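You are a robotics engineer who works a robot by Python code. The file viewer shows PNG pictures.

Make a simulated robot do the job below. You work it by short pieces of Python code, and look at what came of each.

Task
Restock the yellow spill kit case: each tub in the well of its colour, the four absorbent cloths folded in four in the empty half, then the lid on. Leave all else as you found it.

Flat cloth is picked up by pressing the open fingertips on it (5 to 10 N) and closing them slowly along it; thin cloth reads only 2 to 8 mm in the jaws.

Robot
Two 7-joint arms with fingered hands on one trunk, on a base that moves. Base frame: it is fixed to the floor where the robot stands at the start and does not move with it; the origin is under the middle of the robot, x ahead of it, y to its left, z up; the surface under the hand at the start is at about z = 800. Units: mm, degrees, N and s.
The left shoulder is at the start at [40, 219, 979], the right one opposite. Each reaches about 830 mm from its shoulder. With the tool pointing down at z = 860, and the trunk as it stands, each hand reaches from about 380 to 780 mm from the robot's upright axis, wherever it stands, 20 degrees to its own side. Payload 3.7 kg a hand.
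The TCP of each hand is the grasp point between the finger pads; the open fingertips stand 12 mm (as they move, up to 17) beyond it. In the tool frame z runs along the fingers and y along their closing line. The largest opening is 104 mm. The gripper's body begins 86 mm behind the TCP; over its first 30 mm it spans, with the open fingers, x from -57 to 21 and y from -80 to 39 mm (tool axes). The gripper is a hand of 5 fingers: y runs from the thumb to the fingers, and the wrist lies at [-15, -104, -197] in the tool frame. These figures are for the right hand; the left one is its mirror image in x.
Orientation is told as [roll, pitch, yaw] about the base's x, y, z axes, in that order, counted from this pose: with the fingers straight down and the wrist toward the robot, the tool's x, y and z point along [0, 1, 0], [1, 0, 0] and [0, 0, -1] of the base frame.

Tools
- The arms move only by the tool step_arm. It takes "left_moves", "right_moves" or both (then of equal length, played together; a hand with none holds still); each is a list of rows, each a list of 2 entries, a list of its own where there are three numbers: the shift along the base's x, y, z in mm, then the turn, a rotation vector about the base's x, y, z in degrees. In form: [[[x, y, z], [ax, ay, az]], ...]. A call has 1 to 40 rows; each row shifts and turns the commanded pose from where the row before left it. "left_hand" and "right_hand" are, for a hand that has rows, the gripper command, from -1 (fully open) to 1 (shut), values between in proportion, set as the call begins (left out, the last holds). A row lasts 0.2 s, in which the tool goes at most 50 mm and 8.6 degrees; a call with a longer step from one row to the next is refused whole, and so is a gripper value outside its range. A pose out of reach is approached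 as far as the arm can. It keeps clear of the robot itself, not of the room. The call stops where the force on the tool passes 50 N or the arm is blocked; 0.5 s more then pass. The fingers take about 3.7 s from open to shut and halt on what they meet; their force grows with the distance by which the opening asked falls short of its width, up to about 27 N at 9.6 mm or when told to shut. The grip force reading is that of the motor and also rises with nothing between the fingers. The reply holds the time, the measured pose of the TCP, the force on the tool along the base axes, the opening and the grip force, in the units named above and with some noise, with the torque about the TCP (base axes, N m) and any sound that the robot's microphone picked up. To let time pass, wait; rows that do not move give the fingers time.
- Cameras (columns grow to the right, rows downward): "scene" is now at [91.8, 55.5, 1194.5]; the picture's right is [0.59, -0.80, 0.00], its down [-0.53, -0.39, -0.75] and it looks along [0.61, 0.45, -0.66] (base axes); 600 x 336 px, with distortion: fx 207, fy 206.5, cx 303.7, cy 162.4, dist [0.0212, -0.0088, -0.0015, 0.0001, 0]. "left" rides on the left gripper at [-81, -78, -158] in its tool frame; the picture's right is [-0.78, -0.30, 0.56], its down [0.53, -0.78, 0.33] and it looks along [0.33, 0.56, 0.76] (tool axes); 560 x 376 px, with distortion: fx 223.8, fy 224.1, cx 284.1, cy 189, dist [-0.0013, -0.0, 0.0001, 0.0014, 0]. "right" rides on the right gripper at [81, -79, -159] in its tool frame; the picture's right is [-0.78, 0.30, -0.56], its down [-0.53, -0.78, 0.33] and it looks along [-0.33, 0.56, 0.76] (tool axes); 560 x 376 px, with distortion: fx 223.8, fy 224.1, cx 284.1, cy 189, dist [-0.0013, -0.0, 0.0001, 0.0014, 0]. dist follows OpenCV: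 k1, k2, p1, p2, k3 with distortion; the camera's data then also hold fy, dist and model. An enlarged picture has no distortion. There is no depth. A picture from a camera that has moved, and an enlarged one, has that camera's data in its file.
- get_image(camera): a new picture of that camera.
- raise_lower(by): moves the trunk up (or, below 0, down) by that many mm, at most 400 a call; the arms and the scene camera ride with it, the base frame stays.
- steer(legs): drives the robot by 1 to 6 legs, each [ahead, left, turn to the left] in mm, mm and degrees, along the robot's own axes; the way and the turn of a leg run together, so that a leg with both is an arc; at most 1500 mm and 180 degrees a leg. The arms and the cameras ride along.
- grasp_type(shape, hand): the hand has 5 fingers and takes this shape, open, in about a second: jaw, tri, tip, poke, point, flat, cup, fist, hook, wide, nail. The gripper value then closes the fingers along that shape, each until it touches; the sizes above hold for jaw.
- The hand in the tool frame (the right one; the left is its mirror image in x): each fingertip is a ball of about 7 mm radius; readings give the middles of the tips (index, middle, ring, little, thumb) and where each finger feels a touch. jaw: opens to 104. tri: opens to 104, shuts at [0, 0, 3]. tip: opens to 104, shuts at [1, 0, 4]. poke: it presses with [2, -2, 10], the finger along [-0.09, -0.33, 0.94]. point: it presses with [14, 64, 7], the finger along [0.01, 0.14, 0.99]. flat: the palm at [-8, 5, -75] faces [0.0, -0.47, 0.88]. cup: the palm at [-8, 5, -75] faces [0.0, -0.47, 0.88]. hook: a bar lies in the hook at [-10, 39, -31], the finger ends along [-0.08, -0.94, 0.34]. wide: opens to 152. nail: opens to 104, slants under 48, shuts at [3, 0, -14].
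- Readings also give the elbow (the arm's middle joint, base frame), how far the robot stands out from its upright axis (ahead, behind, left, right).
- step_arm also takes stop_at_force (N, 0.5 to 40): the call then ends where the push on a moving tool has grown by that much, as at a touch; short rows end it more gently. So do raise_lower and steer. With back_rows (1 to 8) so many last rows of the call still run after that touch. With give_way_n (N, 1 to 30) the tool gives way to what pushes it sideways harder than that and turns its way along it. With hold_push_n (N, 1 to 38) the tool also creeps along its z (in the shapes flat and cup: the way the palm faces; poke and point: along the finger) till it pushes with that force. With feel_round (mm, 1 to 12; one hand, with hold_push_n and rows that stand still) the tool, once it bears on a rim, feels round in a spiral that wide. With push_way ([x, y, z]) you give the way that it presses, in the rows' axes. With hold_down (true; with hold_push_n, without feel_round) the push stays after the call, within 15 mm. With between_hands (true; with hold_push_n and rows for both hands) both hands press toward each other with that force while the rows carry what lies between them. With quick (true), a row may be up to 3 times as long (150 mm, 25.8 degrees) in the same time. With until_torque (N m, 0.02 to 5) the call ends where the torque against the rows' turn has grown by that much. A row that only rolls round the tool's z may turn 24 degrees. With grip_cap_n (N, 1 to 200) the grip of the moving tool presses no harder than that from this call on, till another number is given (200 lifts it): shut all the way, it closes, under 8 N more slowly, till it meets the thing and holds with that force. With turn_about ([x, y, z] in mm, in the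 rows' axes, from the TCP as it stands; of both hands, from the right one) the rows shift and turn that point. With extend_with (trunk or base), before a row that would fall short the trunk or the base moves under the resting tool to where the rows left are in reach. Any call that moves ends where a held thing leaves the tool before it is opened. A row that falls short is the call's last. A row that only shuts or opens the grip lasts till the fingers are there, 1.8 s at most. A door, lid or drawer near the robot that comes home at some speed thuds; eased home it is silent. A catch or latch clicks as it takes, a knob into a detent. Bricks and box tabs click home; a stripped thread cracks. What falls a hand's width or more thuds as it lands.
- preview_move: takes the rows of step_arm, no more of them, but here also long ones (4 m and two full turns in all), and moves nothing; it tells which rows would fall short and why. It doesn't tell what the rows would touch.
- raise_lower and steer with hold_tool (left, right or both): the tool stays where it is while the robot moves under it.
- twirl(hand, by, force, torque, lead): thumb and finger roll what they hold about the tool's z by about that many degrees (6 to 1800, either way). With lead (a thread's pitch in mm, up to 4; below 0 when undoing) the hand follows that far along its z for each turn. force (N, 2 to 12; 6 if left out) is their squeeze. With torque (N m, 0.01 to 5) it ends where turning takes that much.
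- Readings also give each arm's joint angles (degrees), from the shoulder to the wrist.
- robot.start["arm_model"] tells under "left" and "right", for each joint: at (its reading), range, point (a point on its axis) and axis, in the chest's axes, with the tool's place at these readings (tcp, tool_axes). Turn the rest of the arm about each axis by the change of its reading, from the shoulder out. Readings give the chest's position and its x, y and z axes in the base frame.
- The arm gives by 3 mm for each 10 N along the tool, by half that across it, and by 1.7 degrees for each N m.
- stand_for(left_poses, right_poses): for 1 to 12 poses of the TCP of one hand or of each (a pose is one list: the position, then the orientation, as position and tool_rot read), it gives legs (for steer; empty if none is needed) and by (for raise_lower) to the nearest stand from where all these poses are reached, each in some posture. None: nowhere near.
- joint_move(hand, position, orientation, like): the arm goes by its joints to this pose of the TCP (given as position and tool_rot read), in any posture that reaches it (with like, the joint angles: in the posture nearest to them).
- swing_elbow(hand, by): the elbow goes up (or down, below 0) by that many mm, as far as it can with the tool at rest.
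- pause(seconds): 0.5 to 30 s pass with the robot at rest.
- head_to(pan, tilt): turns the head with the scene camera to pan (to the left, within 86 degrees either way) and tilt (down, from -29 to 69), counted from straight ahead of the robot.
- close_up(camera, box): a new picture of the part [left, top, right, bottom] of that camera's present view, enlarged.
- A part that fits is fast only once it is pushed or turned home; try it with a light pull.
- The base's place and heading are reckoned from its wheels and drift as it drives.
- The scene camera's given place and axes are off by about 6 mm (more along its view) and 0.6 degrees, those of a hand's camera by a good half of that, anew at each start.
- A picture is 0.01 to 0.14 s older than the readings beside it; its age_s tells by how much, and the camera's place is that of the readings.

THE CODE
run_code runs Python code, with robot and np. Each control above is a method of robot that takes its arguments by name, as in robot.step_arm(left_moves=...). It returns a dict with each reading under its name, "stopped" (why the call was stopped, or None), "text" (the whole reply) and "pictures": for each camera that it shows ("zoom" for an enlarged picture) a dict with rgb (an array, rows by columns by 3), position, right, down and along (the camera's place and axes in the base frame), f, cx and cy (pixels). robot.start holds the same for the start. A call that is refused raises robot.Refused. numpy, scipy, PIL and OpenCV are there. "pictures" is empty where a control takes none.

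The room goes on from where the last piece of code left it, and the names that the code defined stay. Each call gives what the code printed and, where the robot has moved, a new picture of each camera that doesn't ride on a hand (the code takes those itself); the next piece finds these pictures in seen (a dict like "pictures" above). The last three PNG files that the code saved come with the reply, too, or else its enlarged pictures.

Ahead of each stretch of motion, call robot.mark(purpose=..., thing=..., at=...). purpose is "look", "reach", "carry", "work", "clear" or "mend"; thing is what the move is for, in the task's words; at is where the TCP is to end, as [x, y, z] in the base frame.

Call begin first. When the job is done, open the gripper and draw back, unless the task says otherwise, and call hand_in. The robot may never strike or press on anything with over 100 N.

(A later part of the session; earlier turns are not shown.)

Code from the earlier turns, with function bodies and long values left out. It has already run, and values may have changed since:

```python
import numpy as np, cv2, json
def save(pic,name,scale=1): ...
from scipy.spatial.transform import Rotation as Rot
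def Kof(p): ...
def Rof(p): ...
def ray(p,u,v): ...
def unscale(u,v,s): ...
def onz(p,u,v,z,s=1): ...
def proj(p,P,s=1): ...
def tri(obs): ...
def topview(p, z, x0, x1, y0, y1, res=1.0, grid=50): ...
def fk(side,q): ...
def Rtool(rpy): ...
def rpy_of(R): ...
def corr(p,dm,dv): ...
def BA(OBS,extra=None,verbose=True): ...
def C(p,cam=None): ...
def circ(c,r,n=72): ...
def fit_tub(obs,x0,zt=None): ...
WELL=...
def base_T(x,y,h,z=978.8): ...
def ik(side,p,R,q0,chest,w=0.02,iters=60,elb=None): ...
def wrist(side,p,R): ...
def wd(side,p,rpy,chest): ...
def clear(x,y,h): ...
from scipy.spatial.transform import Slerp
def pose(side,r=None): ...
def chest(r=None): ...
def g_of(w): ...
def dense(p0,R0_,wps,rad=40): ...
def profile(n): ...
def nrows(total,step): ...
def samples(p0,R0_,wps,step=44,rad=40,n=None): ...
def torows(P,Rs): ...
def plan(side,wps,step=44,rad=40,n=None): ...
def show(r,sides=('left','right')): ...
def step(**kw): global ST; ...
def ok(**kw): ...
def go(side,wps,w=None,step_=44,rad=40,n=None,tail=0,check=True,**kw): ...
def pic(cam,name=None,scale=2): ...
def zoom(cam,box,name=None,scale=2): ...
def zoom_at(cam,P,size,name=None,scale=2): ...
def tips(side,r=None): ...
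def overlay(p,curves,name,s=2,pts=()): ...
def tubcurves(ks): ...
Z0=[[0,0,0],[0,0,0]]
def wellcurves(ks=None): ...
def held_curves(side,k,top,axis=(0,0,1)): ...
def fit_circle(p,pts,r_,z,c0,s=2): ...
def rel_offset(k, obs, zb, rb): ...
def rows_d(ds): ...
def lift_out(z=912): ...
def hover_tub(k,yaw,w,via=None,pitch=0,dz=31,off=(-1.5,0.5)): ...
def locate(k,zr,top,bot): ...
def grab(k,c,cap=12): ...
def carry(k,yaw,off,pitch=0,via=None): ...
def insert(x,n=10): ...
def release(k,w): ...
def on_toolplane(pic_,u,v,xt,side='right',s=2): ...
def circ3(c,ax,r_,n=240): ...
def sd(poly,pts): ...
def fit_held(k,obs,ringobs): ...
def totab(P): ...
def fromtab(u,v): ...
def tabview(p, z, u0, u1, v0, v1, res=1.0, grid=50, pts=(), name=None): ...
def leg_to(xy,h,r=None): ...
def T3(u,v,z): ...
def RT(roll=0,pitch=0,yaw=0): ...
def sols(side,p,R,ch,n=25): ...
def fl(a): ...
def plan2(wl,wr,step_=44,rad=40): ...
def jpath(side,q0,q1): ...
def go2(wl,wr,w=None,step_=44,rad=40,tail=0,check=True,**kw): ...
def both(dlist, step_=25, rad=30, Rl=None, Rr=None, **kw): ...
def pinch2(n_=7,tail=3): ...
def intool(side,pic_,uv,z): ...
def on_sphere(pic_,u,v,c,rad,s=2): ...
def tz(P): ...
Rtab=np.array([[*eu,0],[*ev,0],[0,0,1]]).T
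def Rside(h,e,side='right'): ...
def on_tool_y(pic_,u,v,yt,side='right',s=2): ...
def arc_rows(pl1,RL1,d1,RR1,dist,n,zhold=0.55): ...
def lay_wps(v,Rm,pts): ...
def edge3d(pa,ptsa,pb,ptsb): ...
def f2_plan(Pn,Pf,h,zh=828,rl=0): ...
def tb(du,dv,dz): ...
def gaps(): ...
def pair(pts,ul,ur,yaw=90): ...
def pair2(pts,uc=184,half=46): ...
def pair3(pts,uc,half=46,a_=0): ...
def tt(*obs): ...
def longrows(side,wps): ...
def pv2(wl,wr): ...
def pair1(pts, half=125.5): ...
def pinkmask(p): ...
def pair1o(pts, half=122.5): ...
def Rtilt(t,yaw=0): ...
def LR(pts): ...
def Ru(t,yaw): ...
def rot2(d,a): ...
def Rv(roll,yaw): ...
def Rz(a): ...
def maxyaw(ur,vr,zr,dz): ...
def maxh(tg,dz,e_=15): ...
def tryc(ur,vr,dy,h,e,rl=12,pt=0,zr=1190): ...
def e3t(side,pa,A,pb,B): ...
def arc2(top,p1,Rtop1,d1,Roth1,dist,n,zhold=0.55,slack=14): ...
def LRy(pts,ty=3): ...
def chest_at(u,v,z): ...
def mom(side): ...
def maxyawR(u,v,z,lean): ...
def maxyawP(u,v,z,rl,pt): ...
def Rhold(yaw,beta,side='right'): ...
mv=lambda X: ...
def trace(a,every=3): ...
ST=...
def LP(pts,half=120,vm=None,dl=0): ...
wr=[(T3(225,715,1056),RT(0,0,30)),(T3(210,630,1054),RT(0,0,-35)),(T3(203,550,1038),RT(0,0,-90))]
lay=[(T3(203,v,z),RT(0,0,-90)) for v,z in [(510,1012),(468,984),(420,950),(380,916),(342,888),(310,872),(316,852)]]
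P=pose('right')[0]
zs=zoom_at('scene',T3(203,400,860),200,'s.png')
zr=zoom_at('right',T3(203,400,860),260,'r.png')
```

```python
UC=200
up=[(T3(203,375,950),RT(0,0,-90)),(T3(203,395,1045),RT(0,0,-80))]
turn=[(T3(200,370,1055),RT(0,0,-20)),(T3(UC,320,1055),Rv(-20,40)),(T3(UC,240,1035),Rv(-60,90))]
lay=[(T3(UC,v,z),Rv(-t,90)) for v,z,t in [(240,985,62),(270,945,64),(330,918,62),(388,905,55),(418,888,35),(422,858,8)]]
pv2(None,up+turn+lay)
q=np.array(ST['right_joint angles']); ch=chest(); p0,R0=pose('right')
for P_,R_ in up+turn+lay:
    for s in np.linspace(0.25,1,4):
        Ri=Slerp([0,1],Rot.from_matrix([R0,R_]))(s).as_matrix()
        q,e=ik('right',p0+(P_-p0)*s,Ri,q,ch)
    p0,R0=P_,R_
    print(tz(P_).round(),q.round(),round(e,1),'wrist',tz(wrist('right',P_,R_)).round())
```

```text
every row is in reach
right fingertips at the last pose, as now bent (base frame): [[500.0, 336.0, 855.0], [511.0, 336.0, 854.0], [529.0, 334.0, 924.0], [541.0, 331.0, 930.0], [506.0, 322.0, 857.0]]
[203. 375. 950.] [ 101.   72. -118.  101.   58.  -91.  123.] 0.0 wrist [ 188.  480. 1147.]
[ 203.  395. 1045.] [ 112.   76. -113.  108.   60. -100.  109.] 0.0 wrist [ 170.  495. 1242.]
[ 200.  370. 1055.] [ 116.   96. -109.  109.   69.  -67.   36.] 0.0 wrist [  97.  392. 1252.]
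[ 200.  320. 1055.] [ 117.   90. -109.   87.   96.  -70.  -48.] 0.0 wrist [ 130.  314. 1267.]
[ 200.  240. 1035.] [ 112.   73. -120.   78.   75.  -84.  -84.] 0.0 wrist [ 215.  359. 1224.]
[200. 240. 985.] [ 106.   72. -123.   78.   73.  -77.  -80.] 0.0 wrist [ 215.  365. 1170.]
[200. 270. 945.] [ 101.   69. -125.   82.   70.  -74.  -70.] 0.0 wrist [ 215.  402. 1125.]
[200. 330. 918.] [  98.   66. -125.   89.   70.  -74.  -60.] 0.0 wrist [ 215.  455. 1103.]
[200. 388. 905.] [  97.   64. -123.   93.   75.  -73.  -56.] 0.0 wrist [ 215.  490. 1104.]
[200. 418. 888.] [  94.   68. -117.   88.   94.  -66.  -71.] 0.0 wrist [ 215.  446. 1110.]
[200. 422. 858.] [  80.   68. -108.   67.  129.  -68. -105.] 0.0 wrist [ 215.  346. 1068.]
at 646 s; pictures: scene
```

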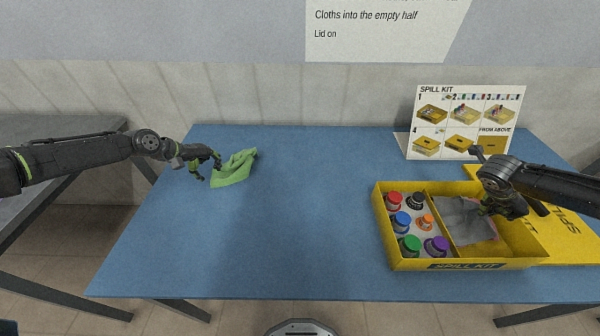

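```python
robot.mark(purpose='mend',thing='grey absorbent cloth',at=T3(UC,422,858).round().tolist())
rows=plan('right',up+turn,30,30); print(len(rows))
if len(rows)>38:
    go('right',up,step_=24,rad=30); go('right',turn,step_=40,rad=20,tail=2)
else:
    go('right',up+turn,step_=30,rad=30,tail=2)
gaps(); P=pose('right')[0]
zs=zoom_at('scene',P+tb(0,-30,-50),260,'s.png'); zr=zoom_at('right',P+tb(0,-30,-50),300,'r.png')
```

```text
43
t 648.6 stopped: None
  right [501.4, 307.2, 1045.3] [-0.2, -0.1, -90.9] F [-0.4, 0.7, 0.1] w 0.0 gf 21.9 elb [205.1, 328.9, 1256.0] q [110.8, 75.9, -111.4, 108.1, 59.5, -100.6, 108.7]
   ["right joints allow a turn about the tool's z of: [90.0, -240.0]"]
t 655.8 stopped: None
  right [469.5, 154.3, 1035.4] [0.0, 60.0, 79.1] F [-0.5, 0.1, -0.1] w 0.0 gf 21.8 elb [218.9, 331.0, 1257.8] q [110.7, 73.2, -118.2, 77.5, 74.5, -84.7, -85.0]
   ["right joints allow a turn about the tool's z of: [220.0, -110.0]"]
{'left': (np.float64(59.0), 0.1, [[-9.9, 28.8, 3.8], [9.0, 29.5, 4.1], [-0.4, -29.8, 2.2]]), 'right': (np.float64(12.8), 21.8, [[3.5, 1.9, 2.9], [-6.8, 3.9, 4.3], [-5.0, -9.9, 1.3]])}
at 656 s; pictures: scene, s.png, r.png
```

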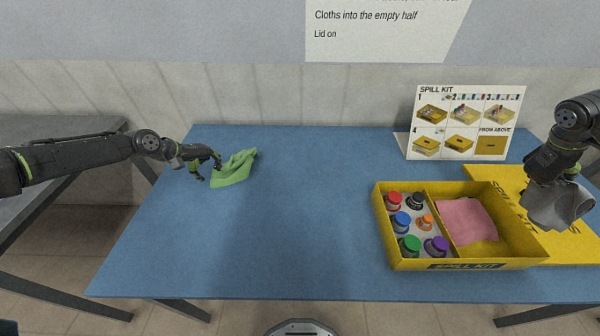

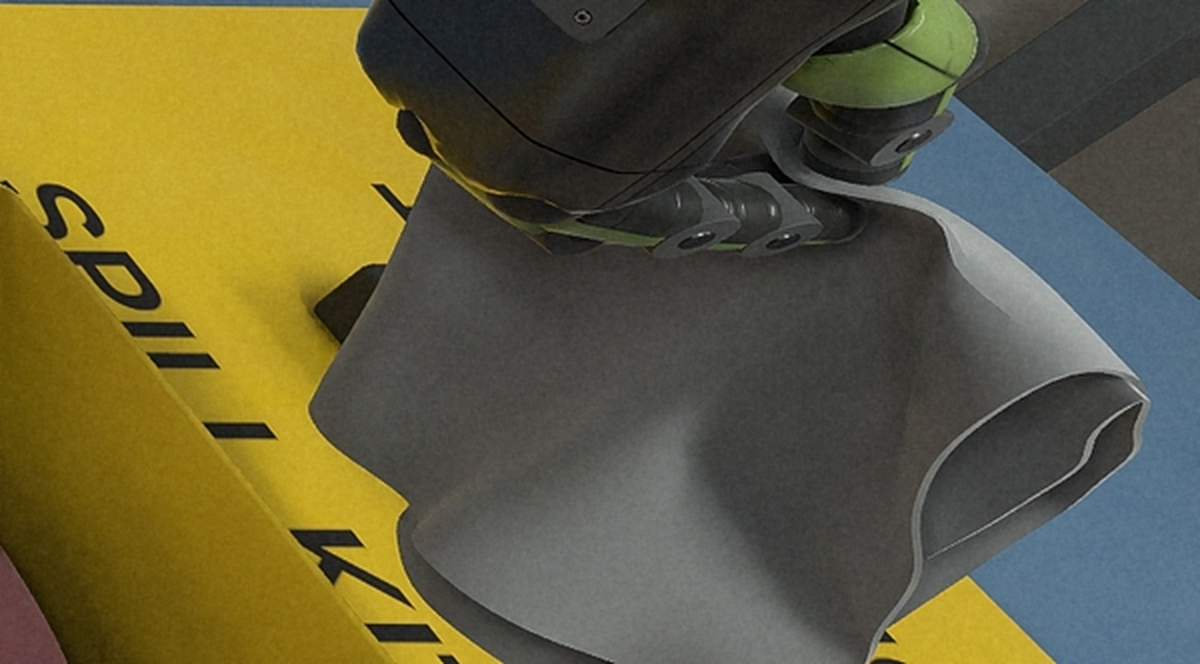

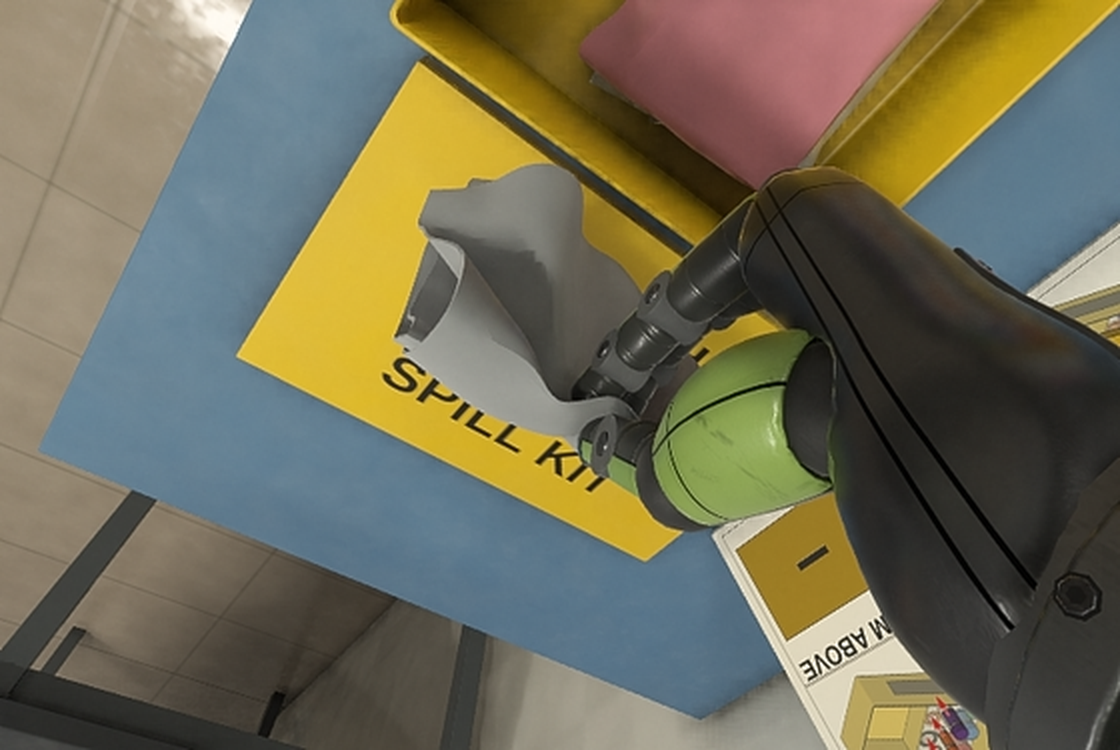

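```python
for uv in [(560,168),(470,180),(430,192),(640,300)]:
    print(uv,[tz(onz(C(zr),*uv,z,2)).round().tolist() for z in (905,930)])
print([tz(onz(C(zs),310,410,z,2)).round().tolist() for z in (905,930)],[tz(onz(C(zs),400,540,z,2)).round().tolist() for z in (905,930)])
lay=[(T3(UC,v,z),Rv(-t,90)) for v,z,t in [(212,1010,60),(214,975,62),(265,940,64),(325,920,62),(352,914,60)]]
pv2(None,lay)
```

```text
(560, 168) [[161.0, 254.0, 905.0], [157.0, 261.0, 930.0]]
(470, 180) [[132.0, 223.0, 905.0], [131.0, 233.0, 930.0]]
(430, 192) [[120.0, 206.0, 905.0], [120.0, 218.0, 930.0]]
(640, 300) [[236.0, 222.0, 905.0], [225.0, 232.0, 930.0]]
[[229.0, 238.0, 905.0], [212.0, 268.0, 930.0]] [[188.0, 243.0, 905.0], [173.0, 273.0, 930.0]]
every row is in reach
right fingertips at the last pose, as now bent (base frame): [[486.0, 264.0, 911.0], [497.0, 262.0, 909.0], [525.0, 313.0, 950.0], [538.0, 315.0, 955.0], [494.0, 257.0, 922.0]]
at 656 s; pictures: scene
```

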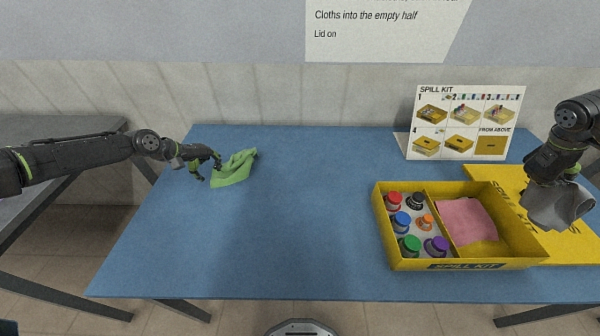

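```python
go('right',lay,step_=18,rad=25,tail=1); gaps(); P=pose('right')[0]
zs=zoom_at('scene',P+tb(0,-50,-20),220,'s.png'); zr=zoom_at('right',P+tb(0,-50,-20),260,'r.png')
```

```text
t 659.3 stopped: None
  right [490.6, 265.5, 913.9] [0.5, 60.0, 79.9] F [-0.5, 0.1, 0.0] w 0.0 gf 21.9 elb [264.2, 340.0, 1233.0] q [95.9, 65.4, -121.5, 90.4, 70.8, -74.7, -58.7]
   ["right joints allow a turn about the tool's z of: [150.0, -140.0]"]
{'left': (np.float64(59.0), 0.0, [[-9.9, 28.8, 3.8], [9.0, 29.5, 4.1], [-0.4, -29.8, 2.2]]), 'right': (np.float64(12.8), 21.9, [[3.5, 1.9, 2.9], [-6.8, 3.9, 4.3], [-5.0, -9.9, 1.3]])}
at 660 s; pictures: scene, s.png, r.png
```

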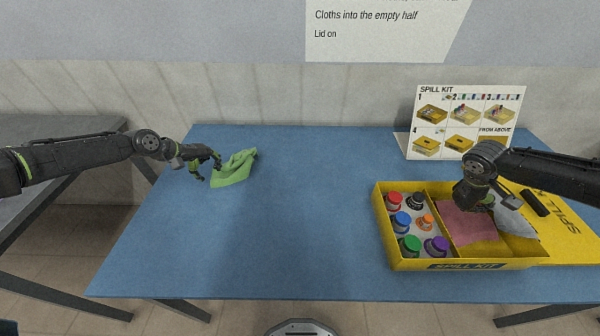

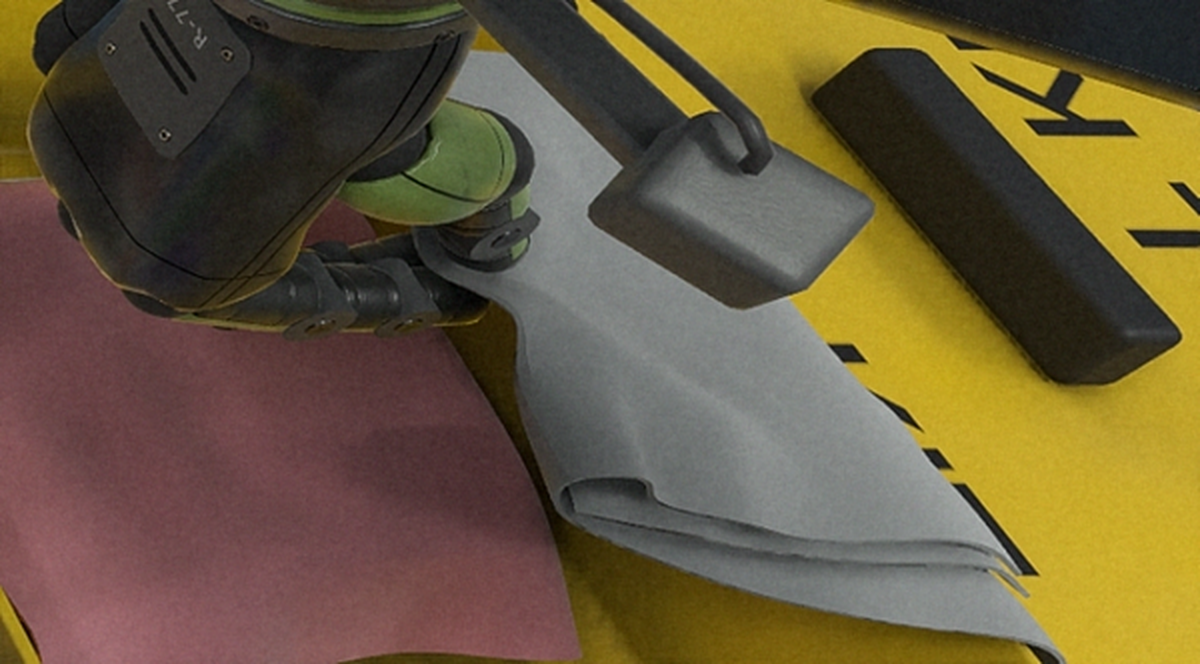

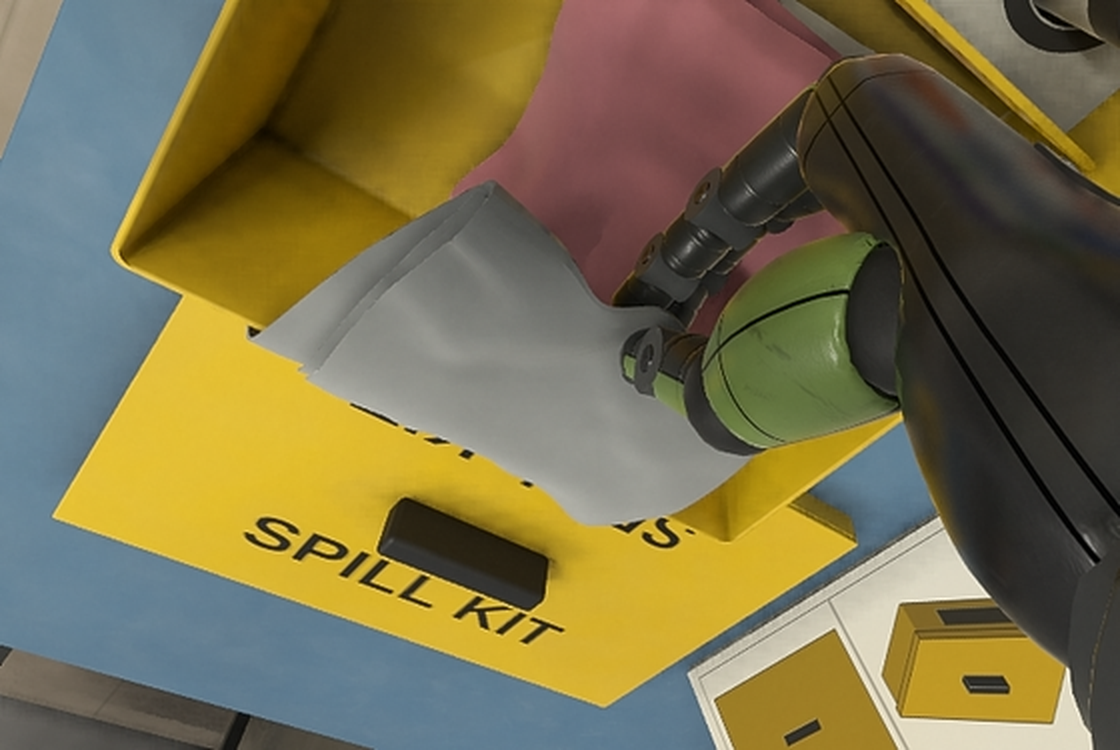

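```python
print({k:tz(np.array([*v[:2],0])).round().tolist() for k,v in WELL.items()} if isinstance(WELL,dict) else WELL)
lay2=[(T3(UC+2,v,z),Rv(-t,90)) for v,z,t in [(388,909,57),(410,897,47),(417,881,36)]]
robot.mark(purpose='carry',thing='grey absorbent cloth',at=lay2[-1][0].round().tolist())
go('right',lay2,step_=14,rad=20,tail=2); gaps(); P=pose('right')[0]
zs=zoom_at('scene',T3(200,370,850),220,'s.png'); zr=zoom_at('right',T3(200,370,850),260,'r.png')
```

```text
{'red': [266.0, 587.0, 0.0], 'blue': [190.0, 587.0, 0.0], 'green': [114.0, 588.0, 0.0], 'black': [266.0, 507.0, 0.0], 'orange': [190.0, 508.0, 0.0], 'purple': [114.0, 508.0, 0.0]}
t 663.0 stopped: None
  right [504.9, 327.8, 881.4] [-0.1, 36.0, 78.9] F [-0.2, -0.2, -0.3] w 0.0 gf 22.0 elb [254.9, 338.1, 1223.1] q [91.5, 67.3, -115.5, 87.0, 93.0, -65.4, -71.1]
   ["right joints allow a turn about the tool's z of: [200.0, -130.0]"]
{'left': (np.float64(59.0), 0.1, [[-9.9, 28.8, 3.8], [9.0, 29.5, 4.1], [-0.4, -29.8, 2.2]]), 'right': (np.float64(11.4), 22.0, [[9.7, -2.3, 2.6], [-8.2, 4.5, 6.0], [-4.9, -10.3, 3.2]])}
at 663 s; pictures: scene, s.png, r.png
```

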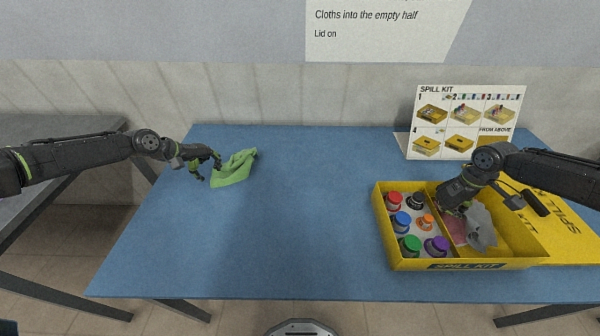

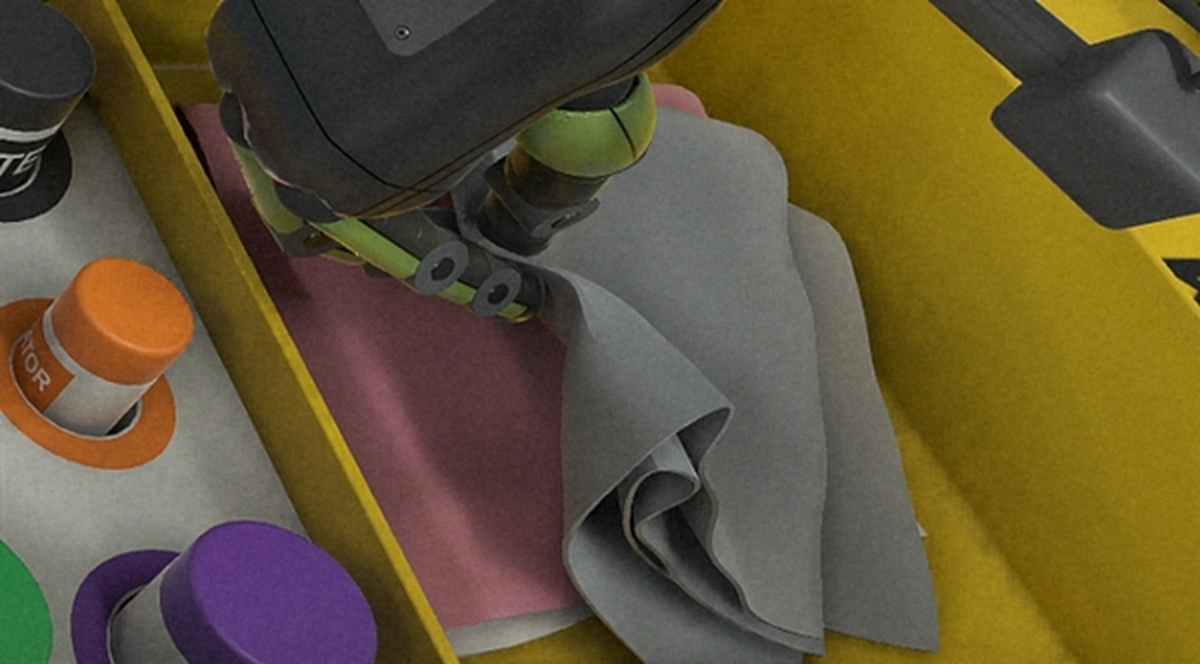

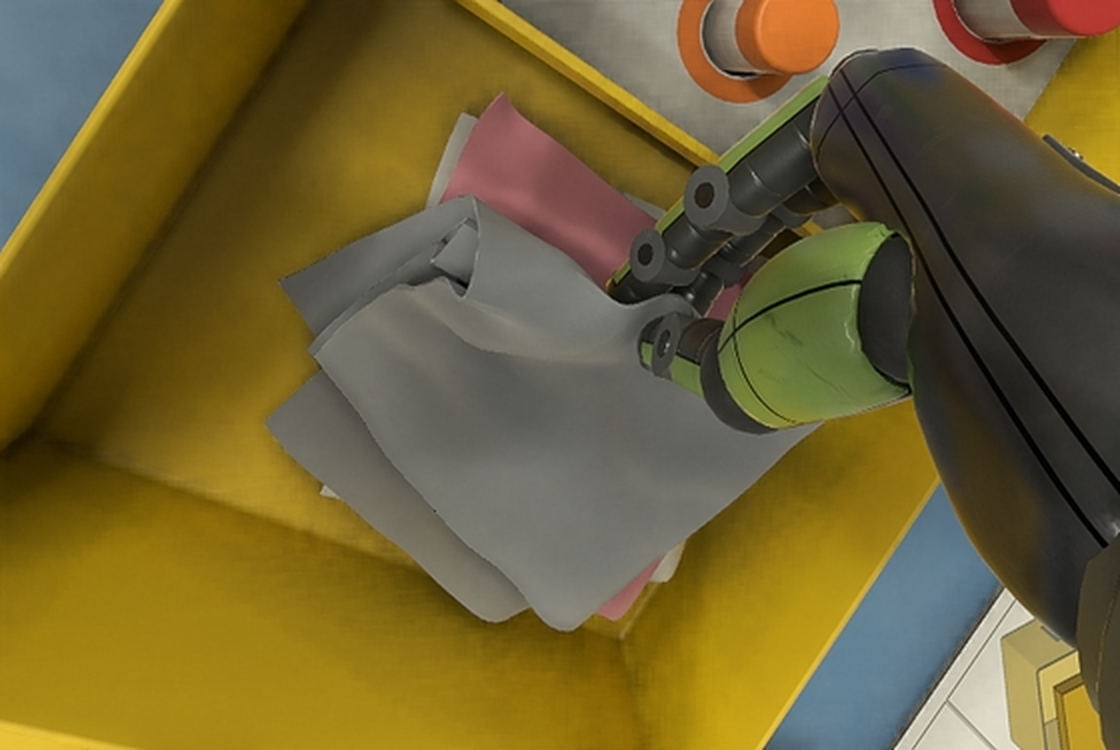

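```python
zs=zoom_at('scene',T3(170,370,840),220,'s.png')
tabview(C(zr),825,60,320,250,480,res=0.33,grid=50,name='t.png')
```

```text
at 663 s; pictures: s.png, t.png
```

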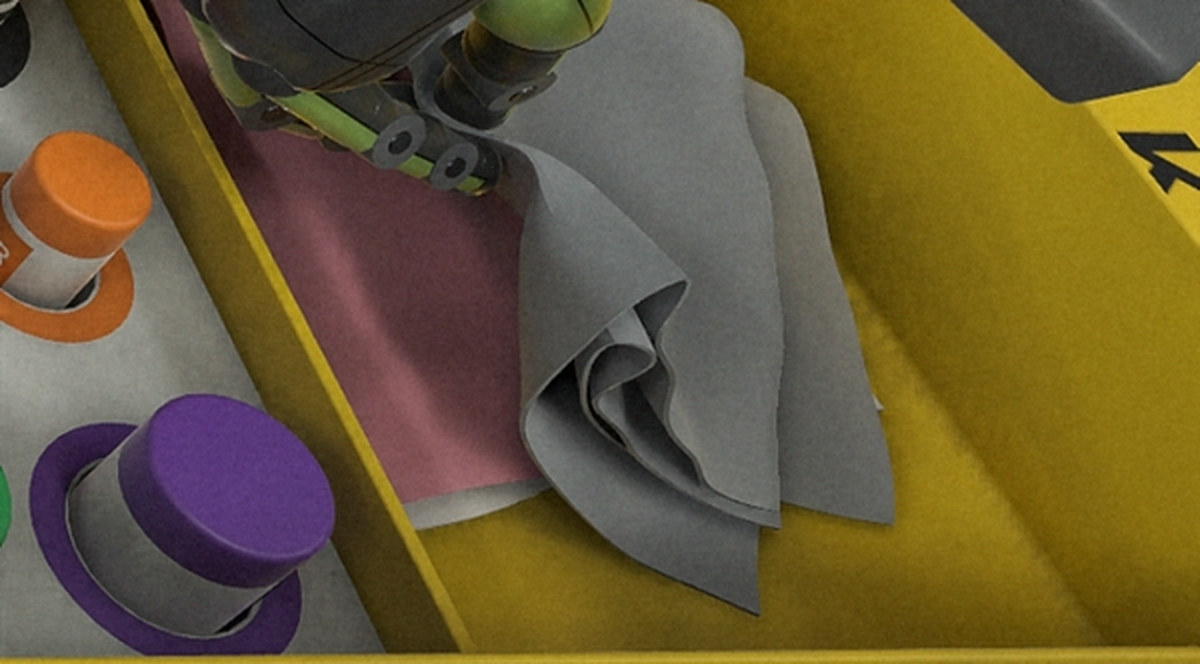

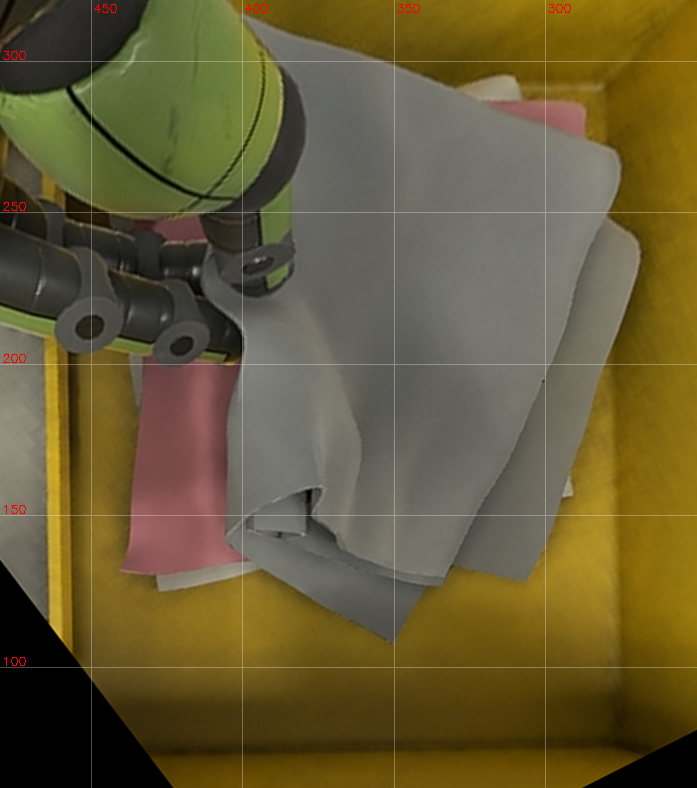

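```python
UC=208
robot.mark(purpose='mend',thing='grey absorbent cloth',at=T3(UC,408,868).round().tolist())
back=[(T3(204,395,950),Rv(-45,90)),(T3(206,350,1038),Rv(-55,90)),(T3(UC,222,1038),Rv(-60,90)),(T3(UC,212,980),Rv(-62,90))]
lay=[(T3(UC,v,z),Rv(-t,90)) for v,z,t in [(265,940,64),(322,915,60),(345,896,54)]]
pv2(None,back+lay)
go('right',back,step_=30,rad=45); gaps()
go('right',lay,step_=18,rad=25,tail=1); gaps(); P=pose('right')[0]
zs=zoom_at('scene',P+tb(0,-50,-20),240,'s.png'); zr=zoom_at('right',P+tb(0,-50,-20),260,'r.png')
```

```text
every row is in reach
right fingertips at the last pose, as now bent (base frame): [[486.0, 255.0, 896.0], [504.0, 254.0, 889.0], [530.0, 301.0, 937.0], [543.0, 303.0, 943.0], [500.0, 247.0, 902.0]]
t 666.3 stopped: None
  right [471.7, 125.9, 979.4] [-0.1, 61.8, 79.5] F [-1.2, 0.2, 0.1] w 0.0 gf 22.6 elb [236.1, 333.0, 1242.0] q [101.4, 70.6, -118.8, 70.0, 74.2, -74.4, -86.2]
   ["right joints allow a turn about the tool's z of: [250.0, -110.0]"]
{'left': (np.float64(59.0), 0.2, [[-9.9, 28.8, 3.8], [9.0, 29.5, 4.1], [-0.4, -29.8, 2.2]]), 'right': (np.float64(9.2), 22.6, [[9.7, -2.3, 2.6], [-8.2, 4.5, 6.0], [-4.7, -8.1, 2.7]])}
t 669.1 stopped: None
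  right [496.9, 256.5, 896.5] [0.1, 54.3, 78.9] F [-0.6, -0.2, 0.0] w 0.0 gf 21.8 elb [263.9, 339.9, 1225.9] q [93.1, 65.5, -119.3, 84.4, 76.6, -70.1, -65.1]
   ["right joints allow a turn about the tool's z of: [160.0, -130.0]"]
{'left': (np.float64(59.0), 0.2, [[-9.9, 28.8, 3.8], [9.0, 29.5, 4.1], [-0.4, -29.8, 2.2]]), 'right': (np.float64(9.4), 21.8, [[9.7, -2.3, 2.6], [-7.9, 4.9, 5.3], [-4.7, -8.1, 2.7]])}
at 670 s; pictures: scene, s.png, r.png
```

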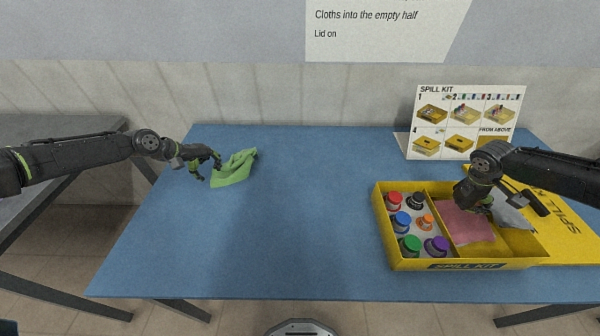

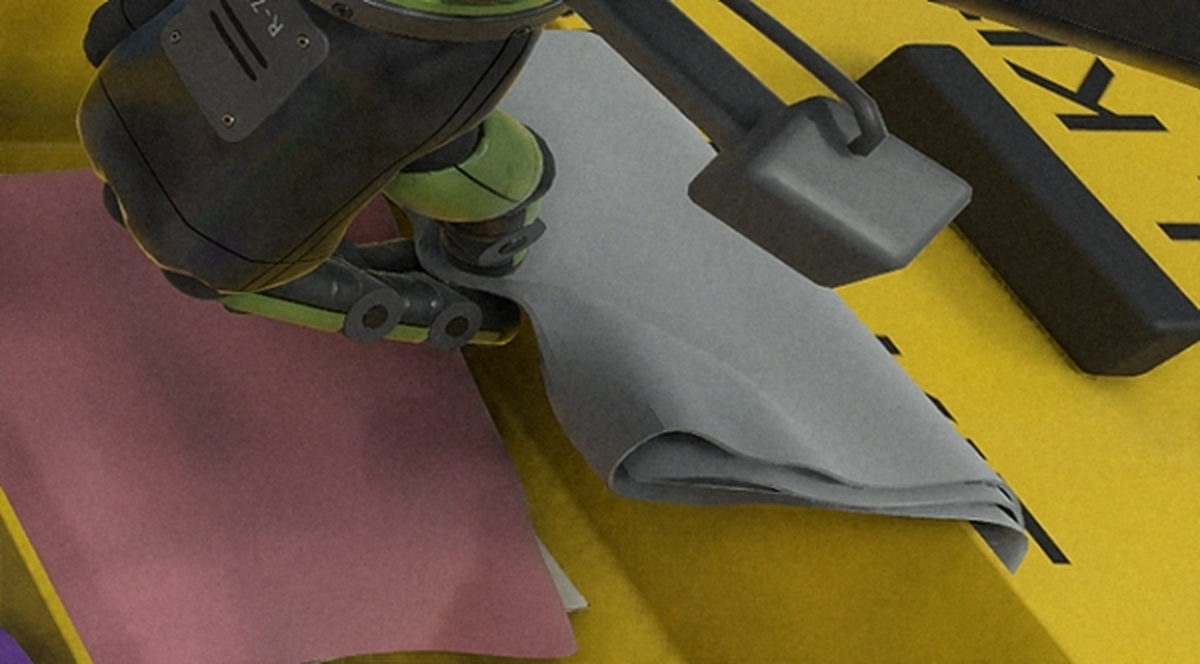

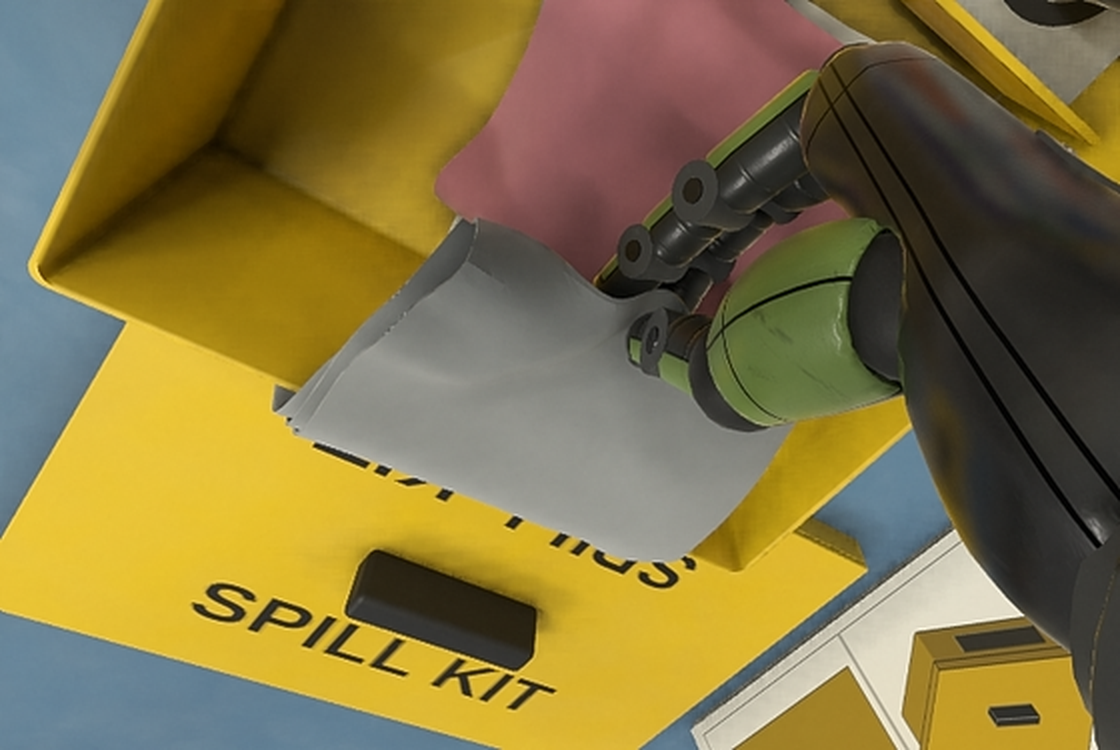

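```python
lay2=[(T3(UC,v,z),Rv(-t,90)) for v,z,t in [(354,870,46),(368,854,38),(388,852,32),(404,860,30),(411,866,30)]]
robot.mark(purpose='carry',thing='grey absorbent cloth',at=lay2[-1][0].round().tolist())
go('right',lay2,step_=10,rad=12,tail=1); gaps(); P=pose('right')[0]
zs=zoom_at('scene',T3(190,360,850),220,'s.png'); zr=zoom_at('right',T3(200,360,850),280,'r.png')
tabview(C(zr),830,60,320,250,480,res=0.33,grid=50,name='t.png')
```

```text
t 673.7 stopped: None
  right [508.6, 321.7, 866.2] [0.2, 29.9, 79.2] F [-0.7, 0.0, 0.0] w 0.0 gf 22.2 elb [257.0, 337.9, 1214.1] q [87.4, 66.9, -112.9, 80.2, 101.2, -63.6, -80.5]
   ["right joints allow a turn about the tool's z of: [210.0, -120.0]"]
{'left': (np.float64(59.0), 0.1, [[-9.9, 28.8, 3.8], [9.0, 29.5, 4.1], [-0.4, -29.8, 2.2]]), 'right': (np.float64(9.8), 22.2, [[9.8, -1.5, 2.1], [-7.9, 4.9, 5.3], [-4.7, -8.1, 2.7]])}
at 674 s; pictures: scene, s.png, r.png, t.png
```

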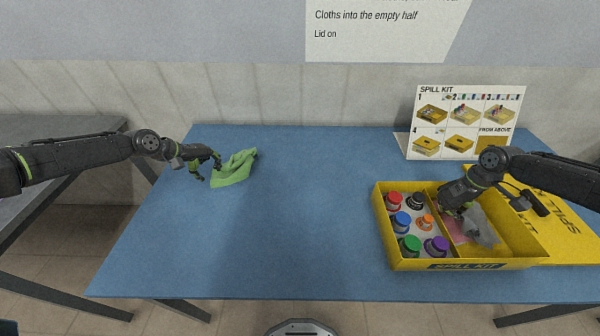

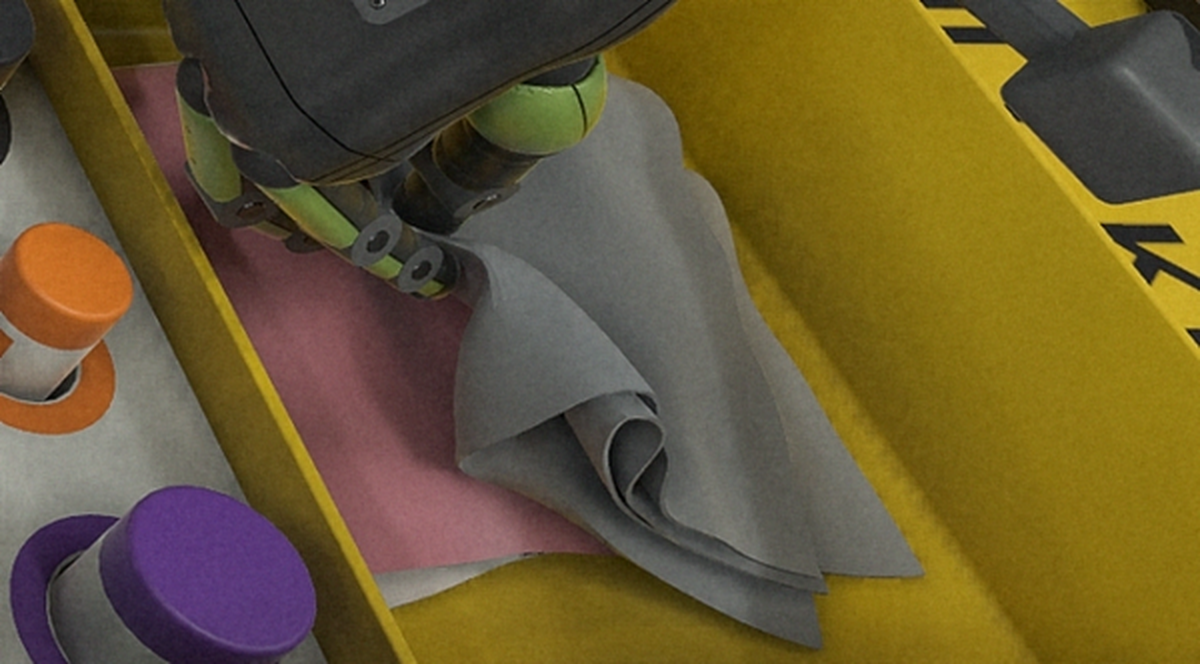

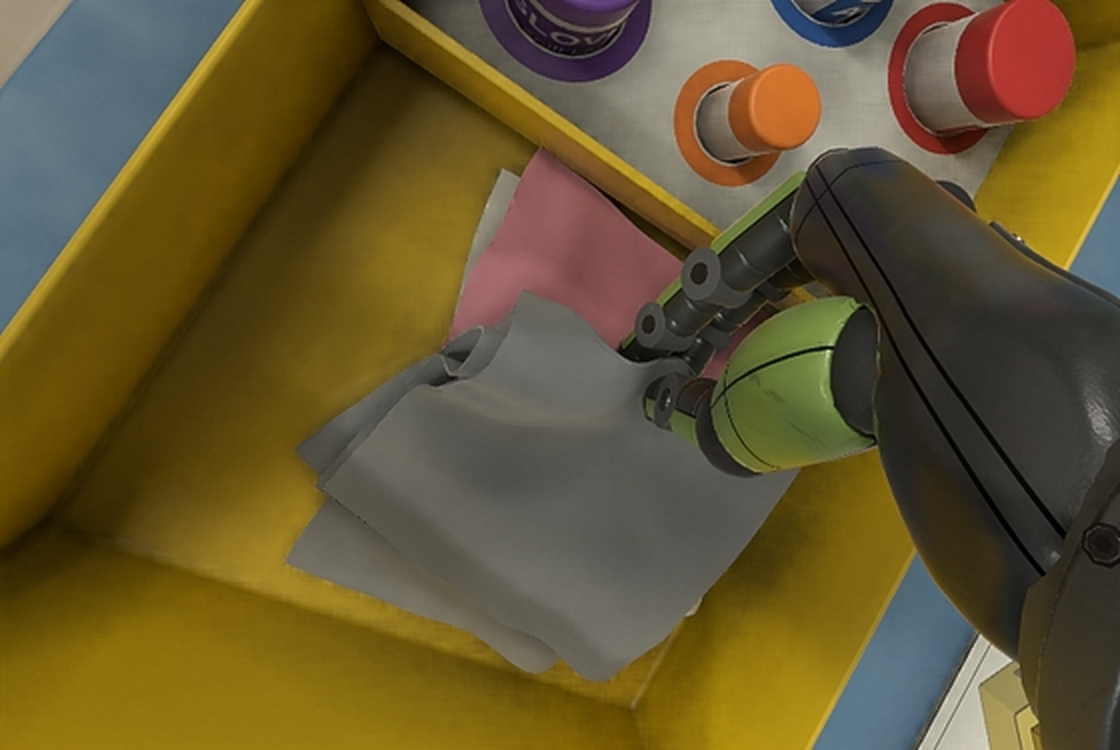

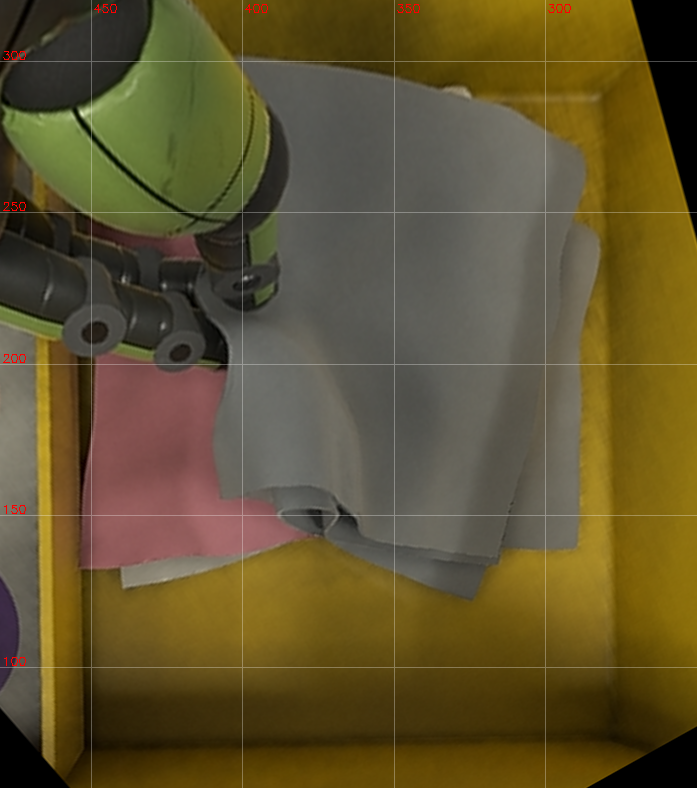

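```python
go('right',[(T3(UC+2,416,864),Rv(-18,62))],step_=14,tail=1); gaps()
zs=zoom_at('scene',T3(190,360,850),220,'s.png'); zr=zoom_at('right',T3(200,360,850),280,'r.png')
```

```text
t 676.9 stopped: None
  right [512.8, 324.7, 864.3] [-8.7, 16.1, 50.2] F [-0.3, 0.4, -0.4] w 0.0 gf 22.2 elb [206.0, 329.2, 1210.0] q [82.9, 76.1, -108.6, 84.9, 107.3, -46.7, -65.7]
   ["right joints allow a turn about the tool's z of: [30.0, -130.0]"]
{'left': (np.float64(59.0), 0.1, [[-9.9, 28.8, 3.8], [9.0, 29.5, 4.1], [-0.4, -29.8, 2.2]]), 'right': (np.float64(9.8), 22.2, [[9.8, -1.5, 2.1], [-7.9, 4.9, 5.3], [-4.7, -8.1, 2.7]])}
at 677 s; pictures: scene, s.png, r.png
```

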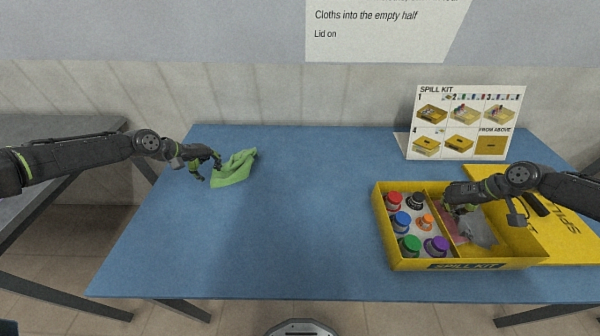

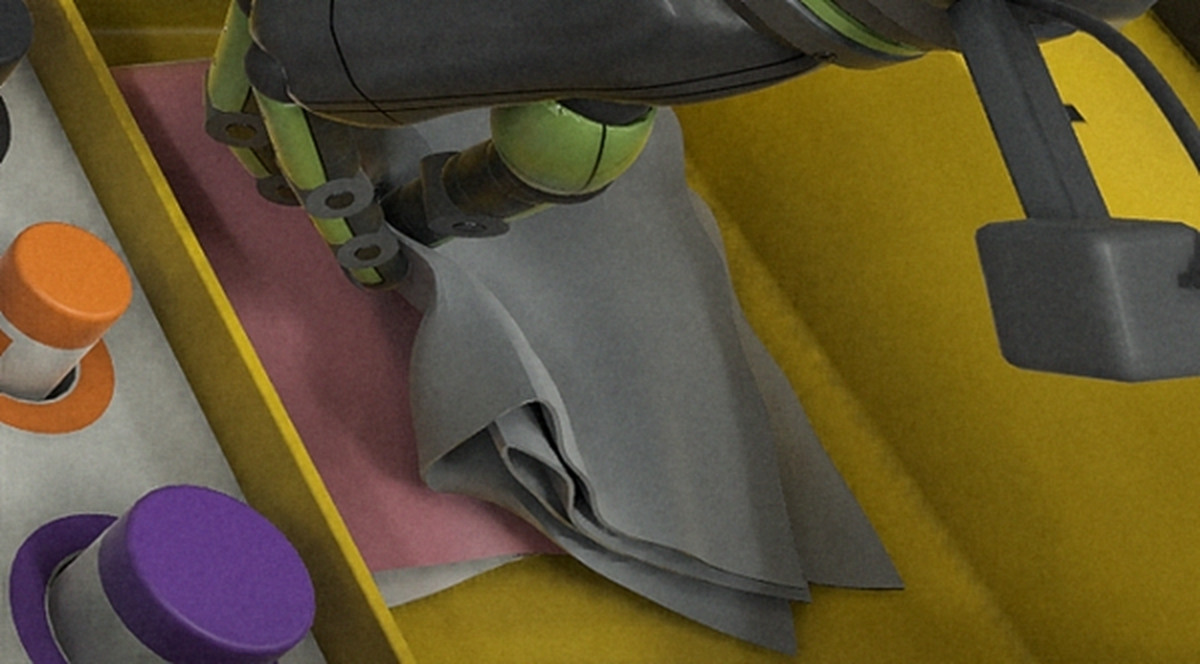

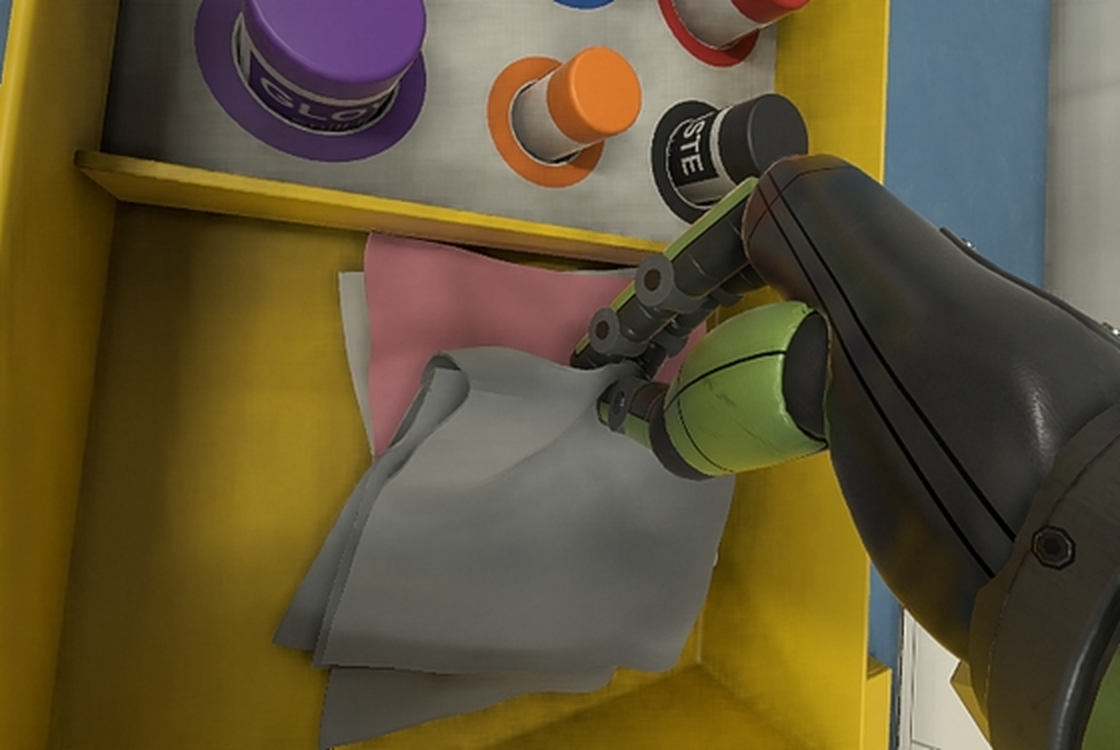

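```python
robot.mark(purpose='clear',thing='grey absorbent cloth',at=T3(205,470,980).round().tolist())
step(right_moves=[Z0]*2,right_hand=g_of(16))
p,R=pose('right')
go('right',[(p+tb(0,5,12),R),(p+tb(0,24,26),R),(p+tb(-2,40,60),R),(p+tb(-5,55,115),Rv(-8,62))],step_=14,rad=12,tail=2)
zs=zoom_at('scene',T3(190,360,850),220,'s.png'); zr=zoom_at('right',T3(200,360,840),280,'r.png')
tabview(C(zr),835,60,320,250,480,res=0.33,grid=50,name='t.png')
```

```text
t 678.1 stopped: None
  right [512.6, 325.2, 864.0] [-8.7, 16.1, 50.2] F [-0.1, 0.2, 0.0] w 15.9 gf 0.1 elb [206.0, 329.2, 1210.0] q [82.8, 76.1, -108.6, 84.9, 107.2, -46.7, -65.6]
   ["right joints allow a turn about the tool's z of: [30.0, -130.0]"]
t 681.0 stopped: None
  right [518.1, 380.0, 979.3] [-3.9, 6.9, 51.1] F [-0.6, 0.3, -0.1] w 15.9 gf 0.1 elb [175.9, 327.1, 1230.1] q [94.5, 81.9, -102.3, 95.0, 113.0, -60.8, -57.9]
   ["right joints allow a turn about the tool's z of: [190.0, -140.0]"]
at 681 s; pictures: scene, s.png, r.png, t.png
```

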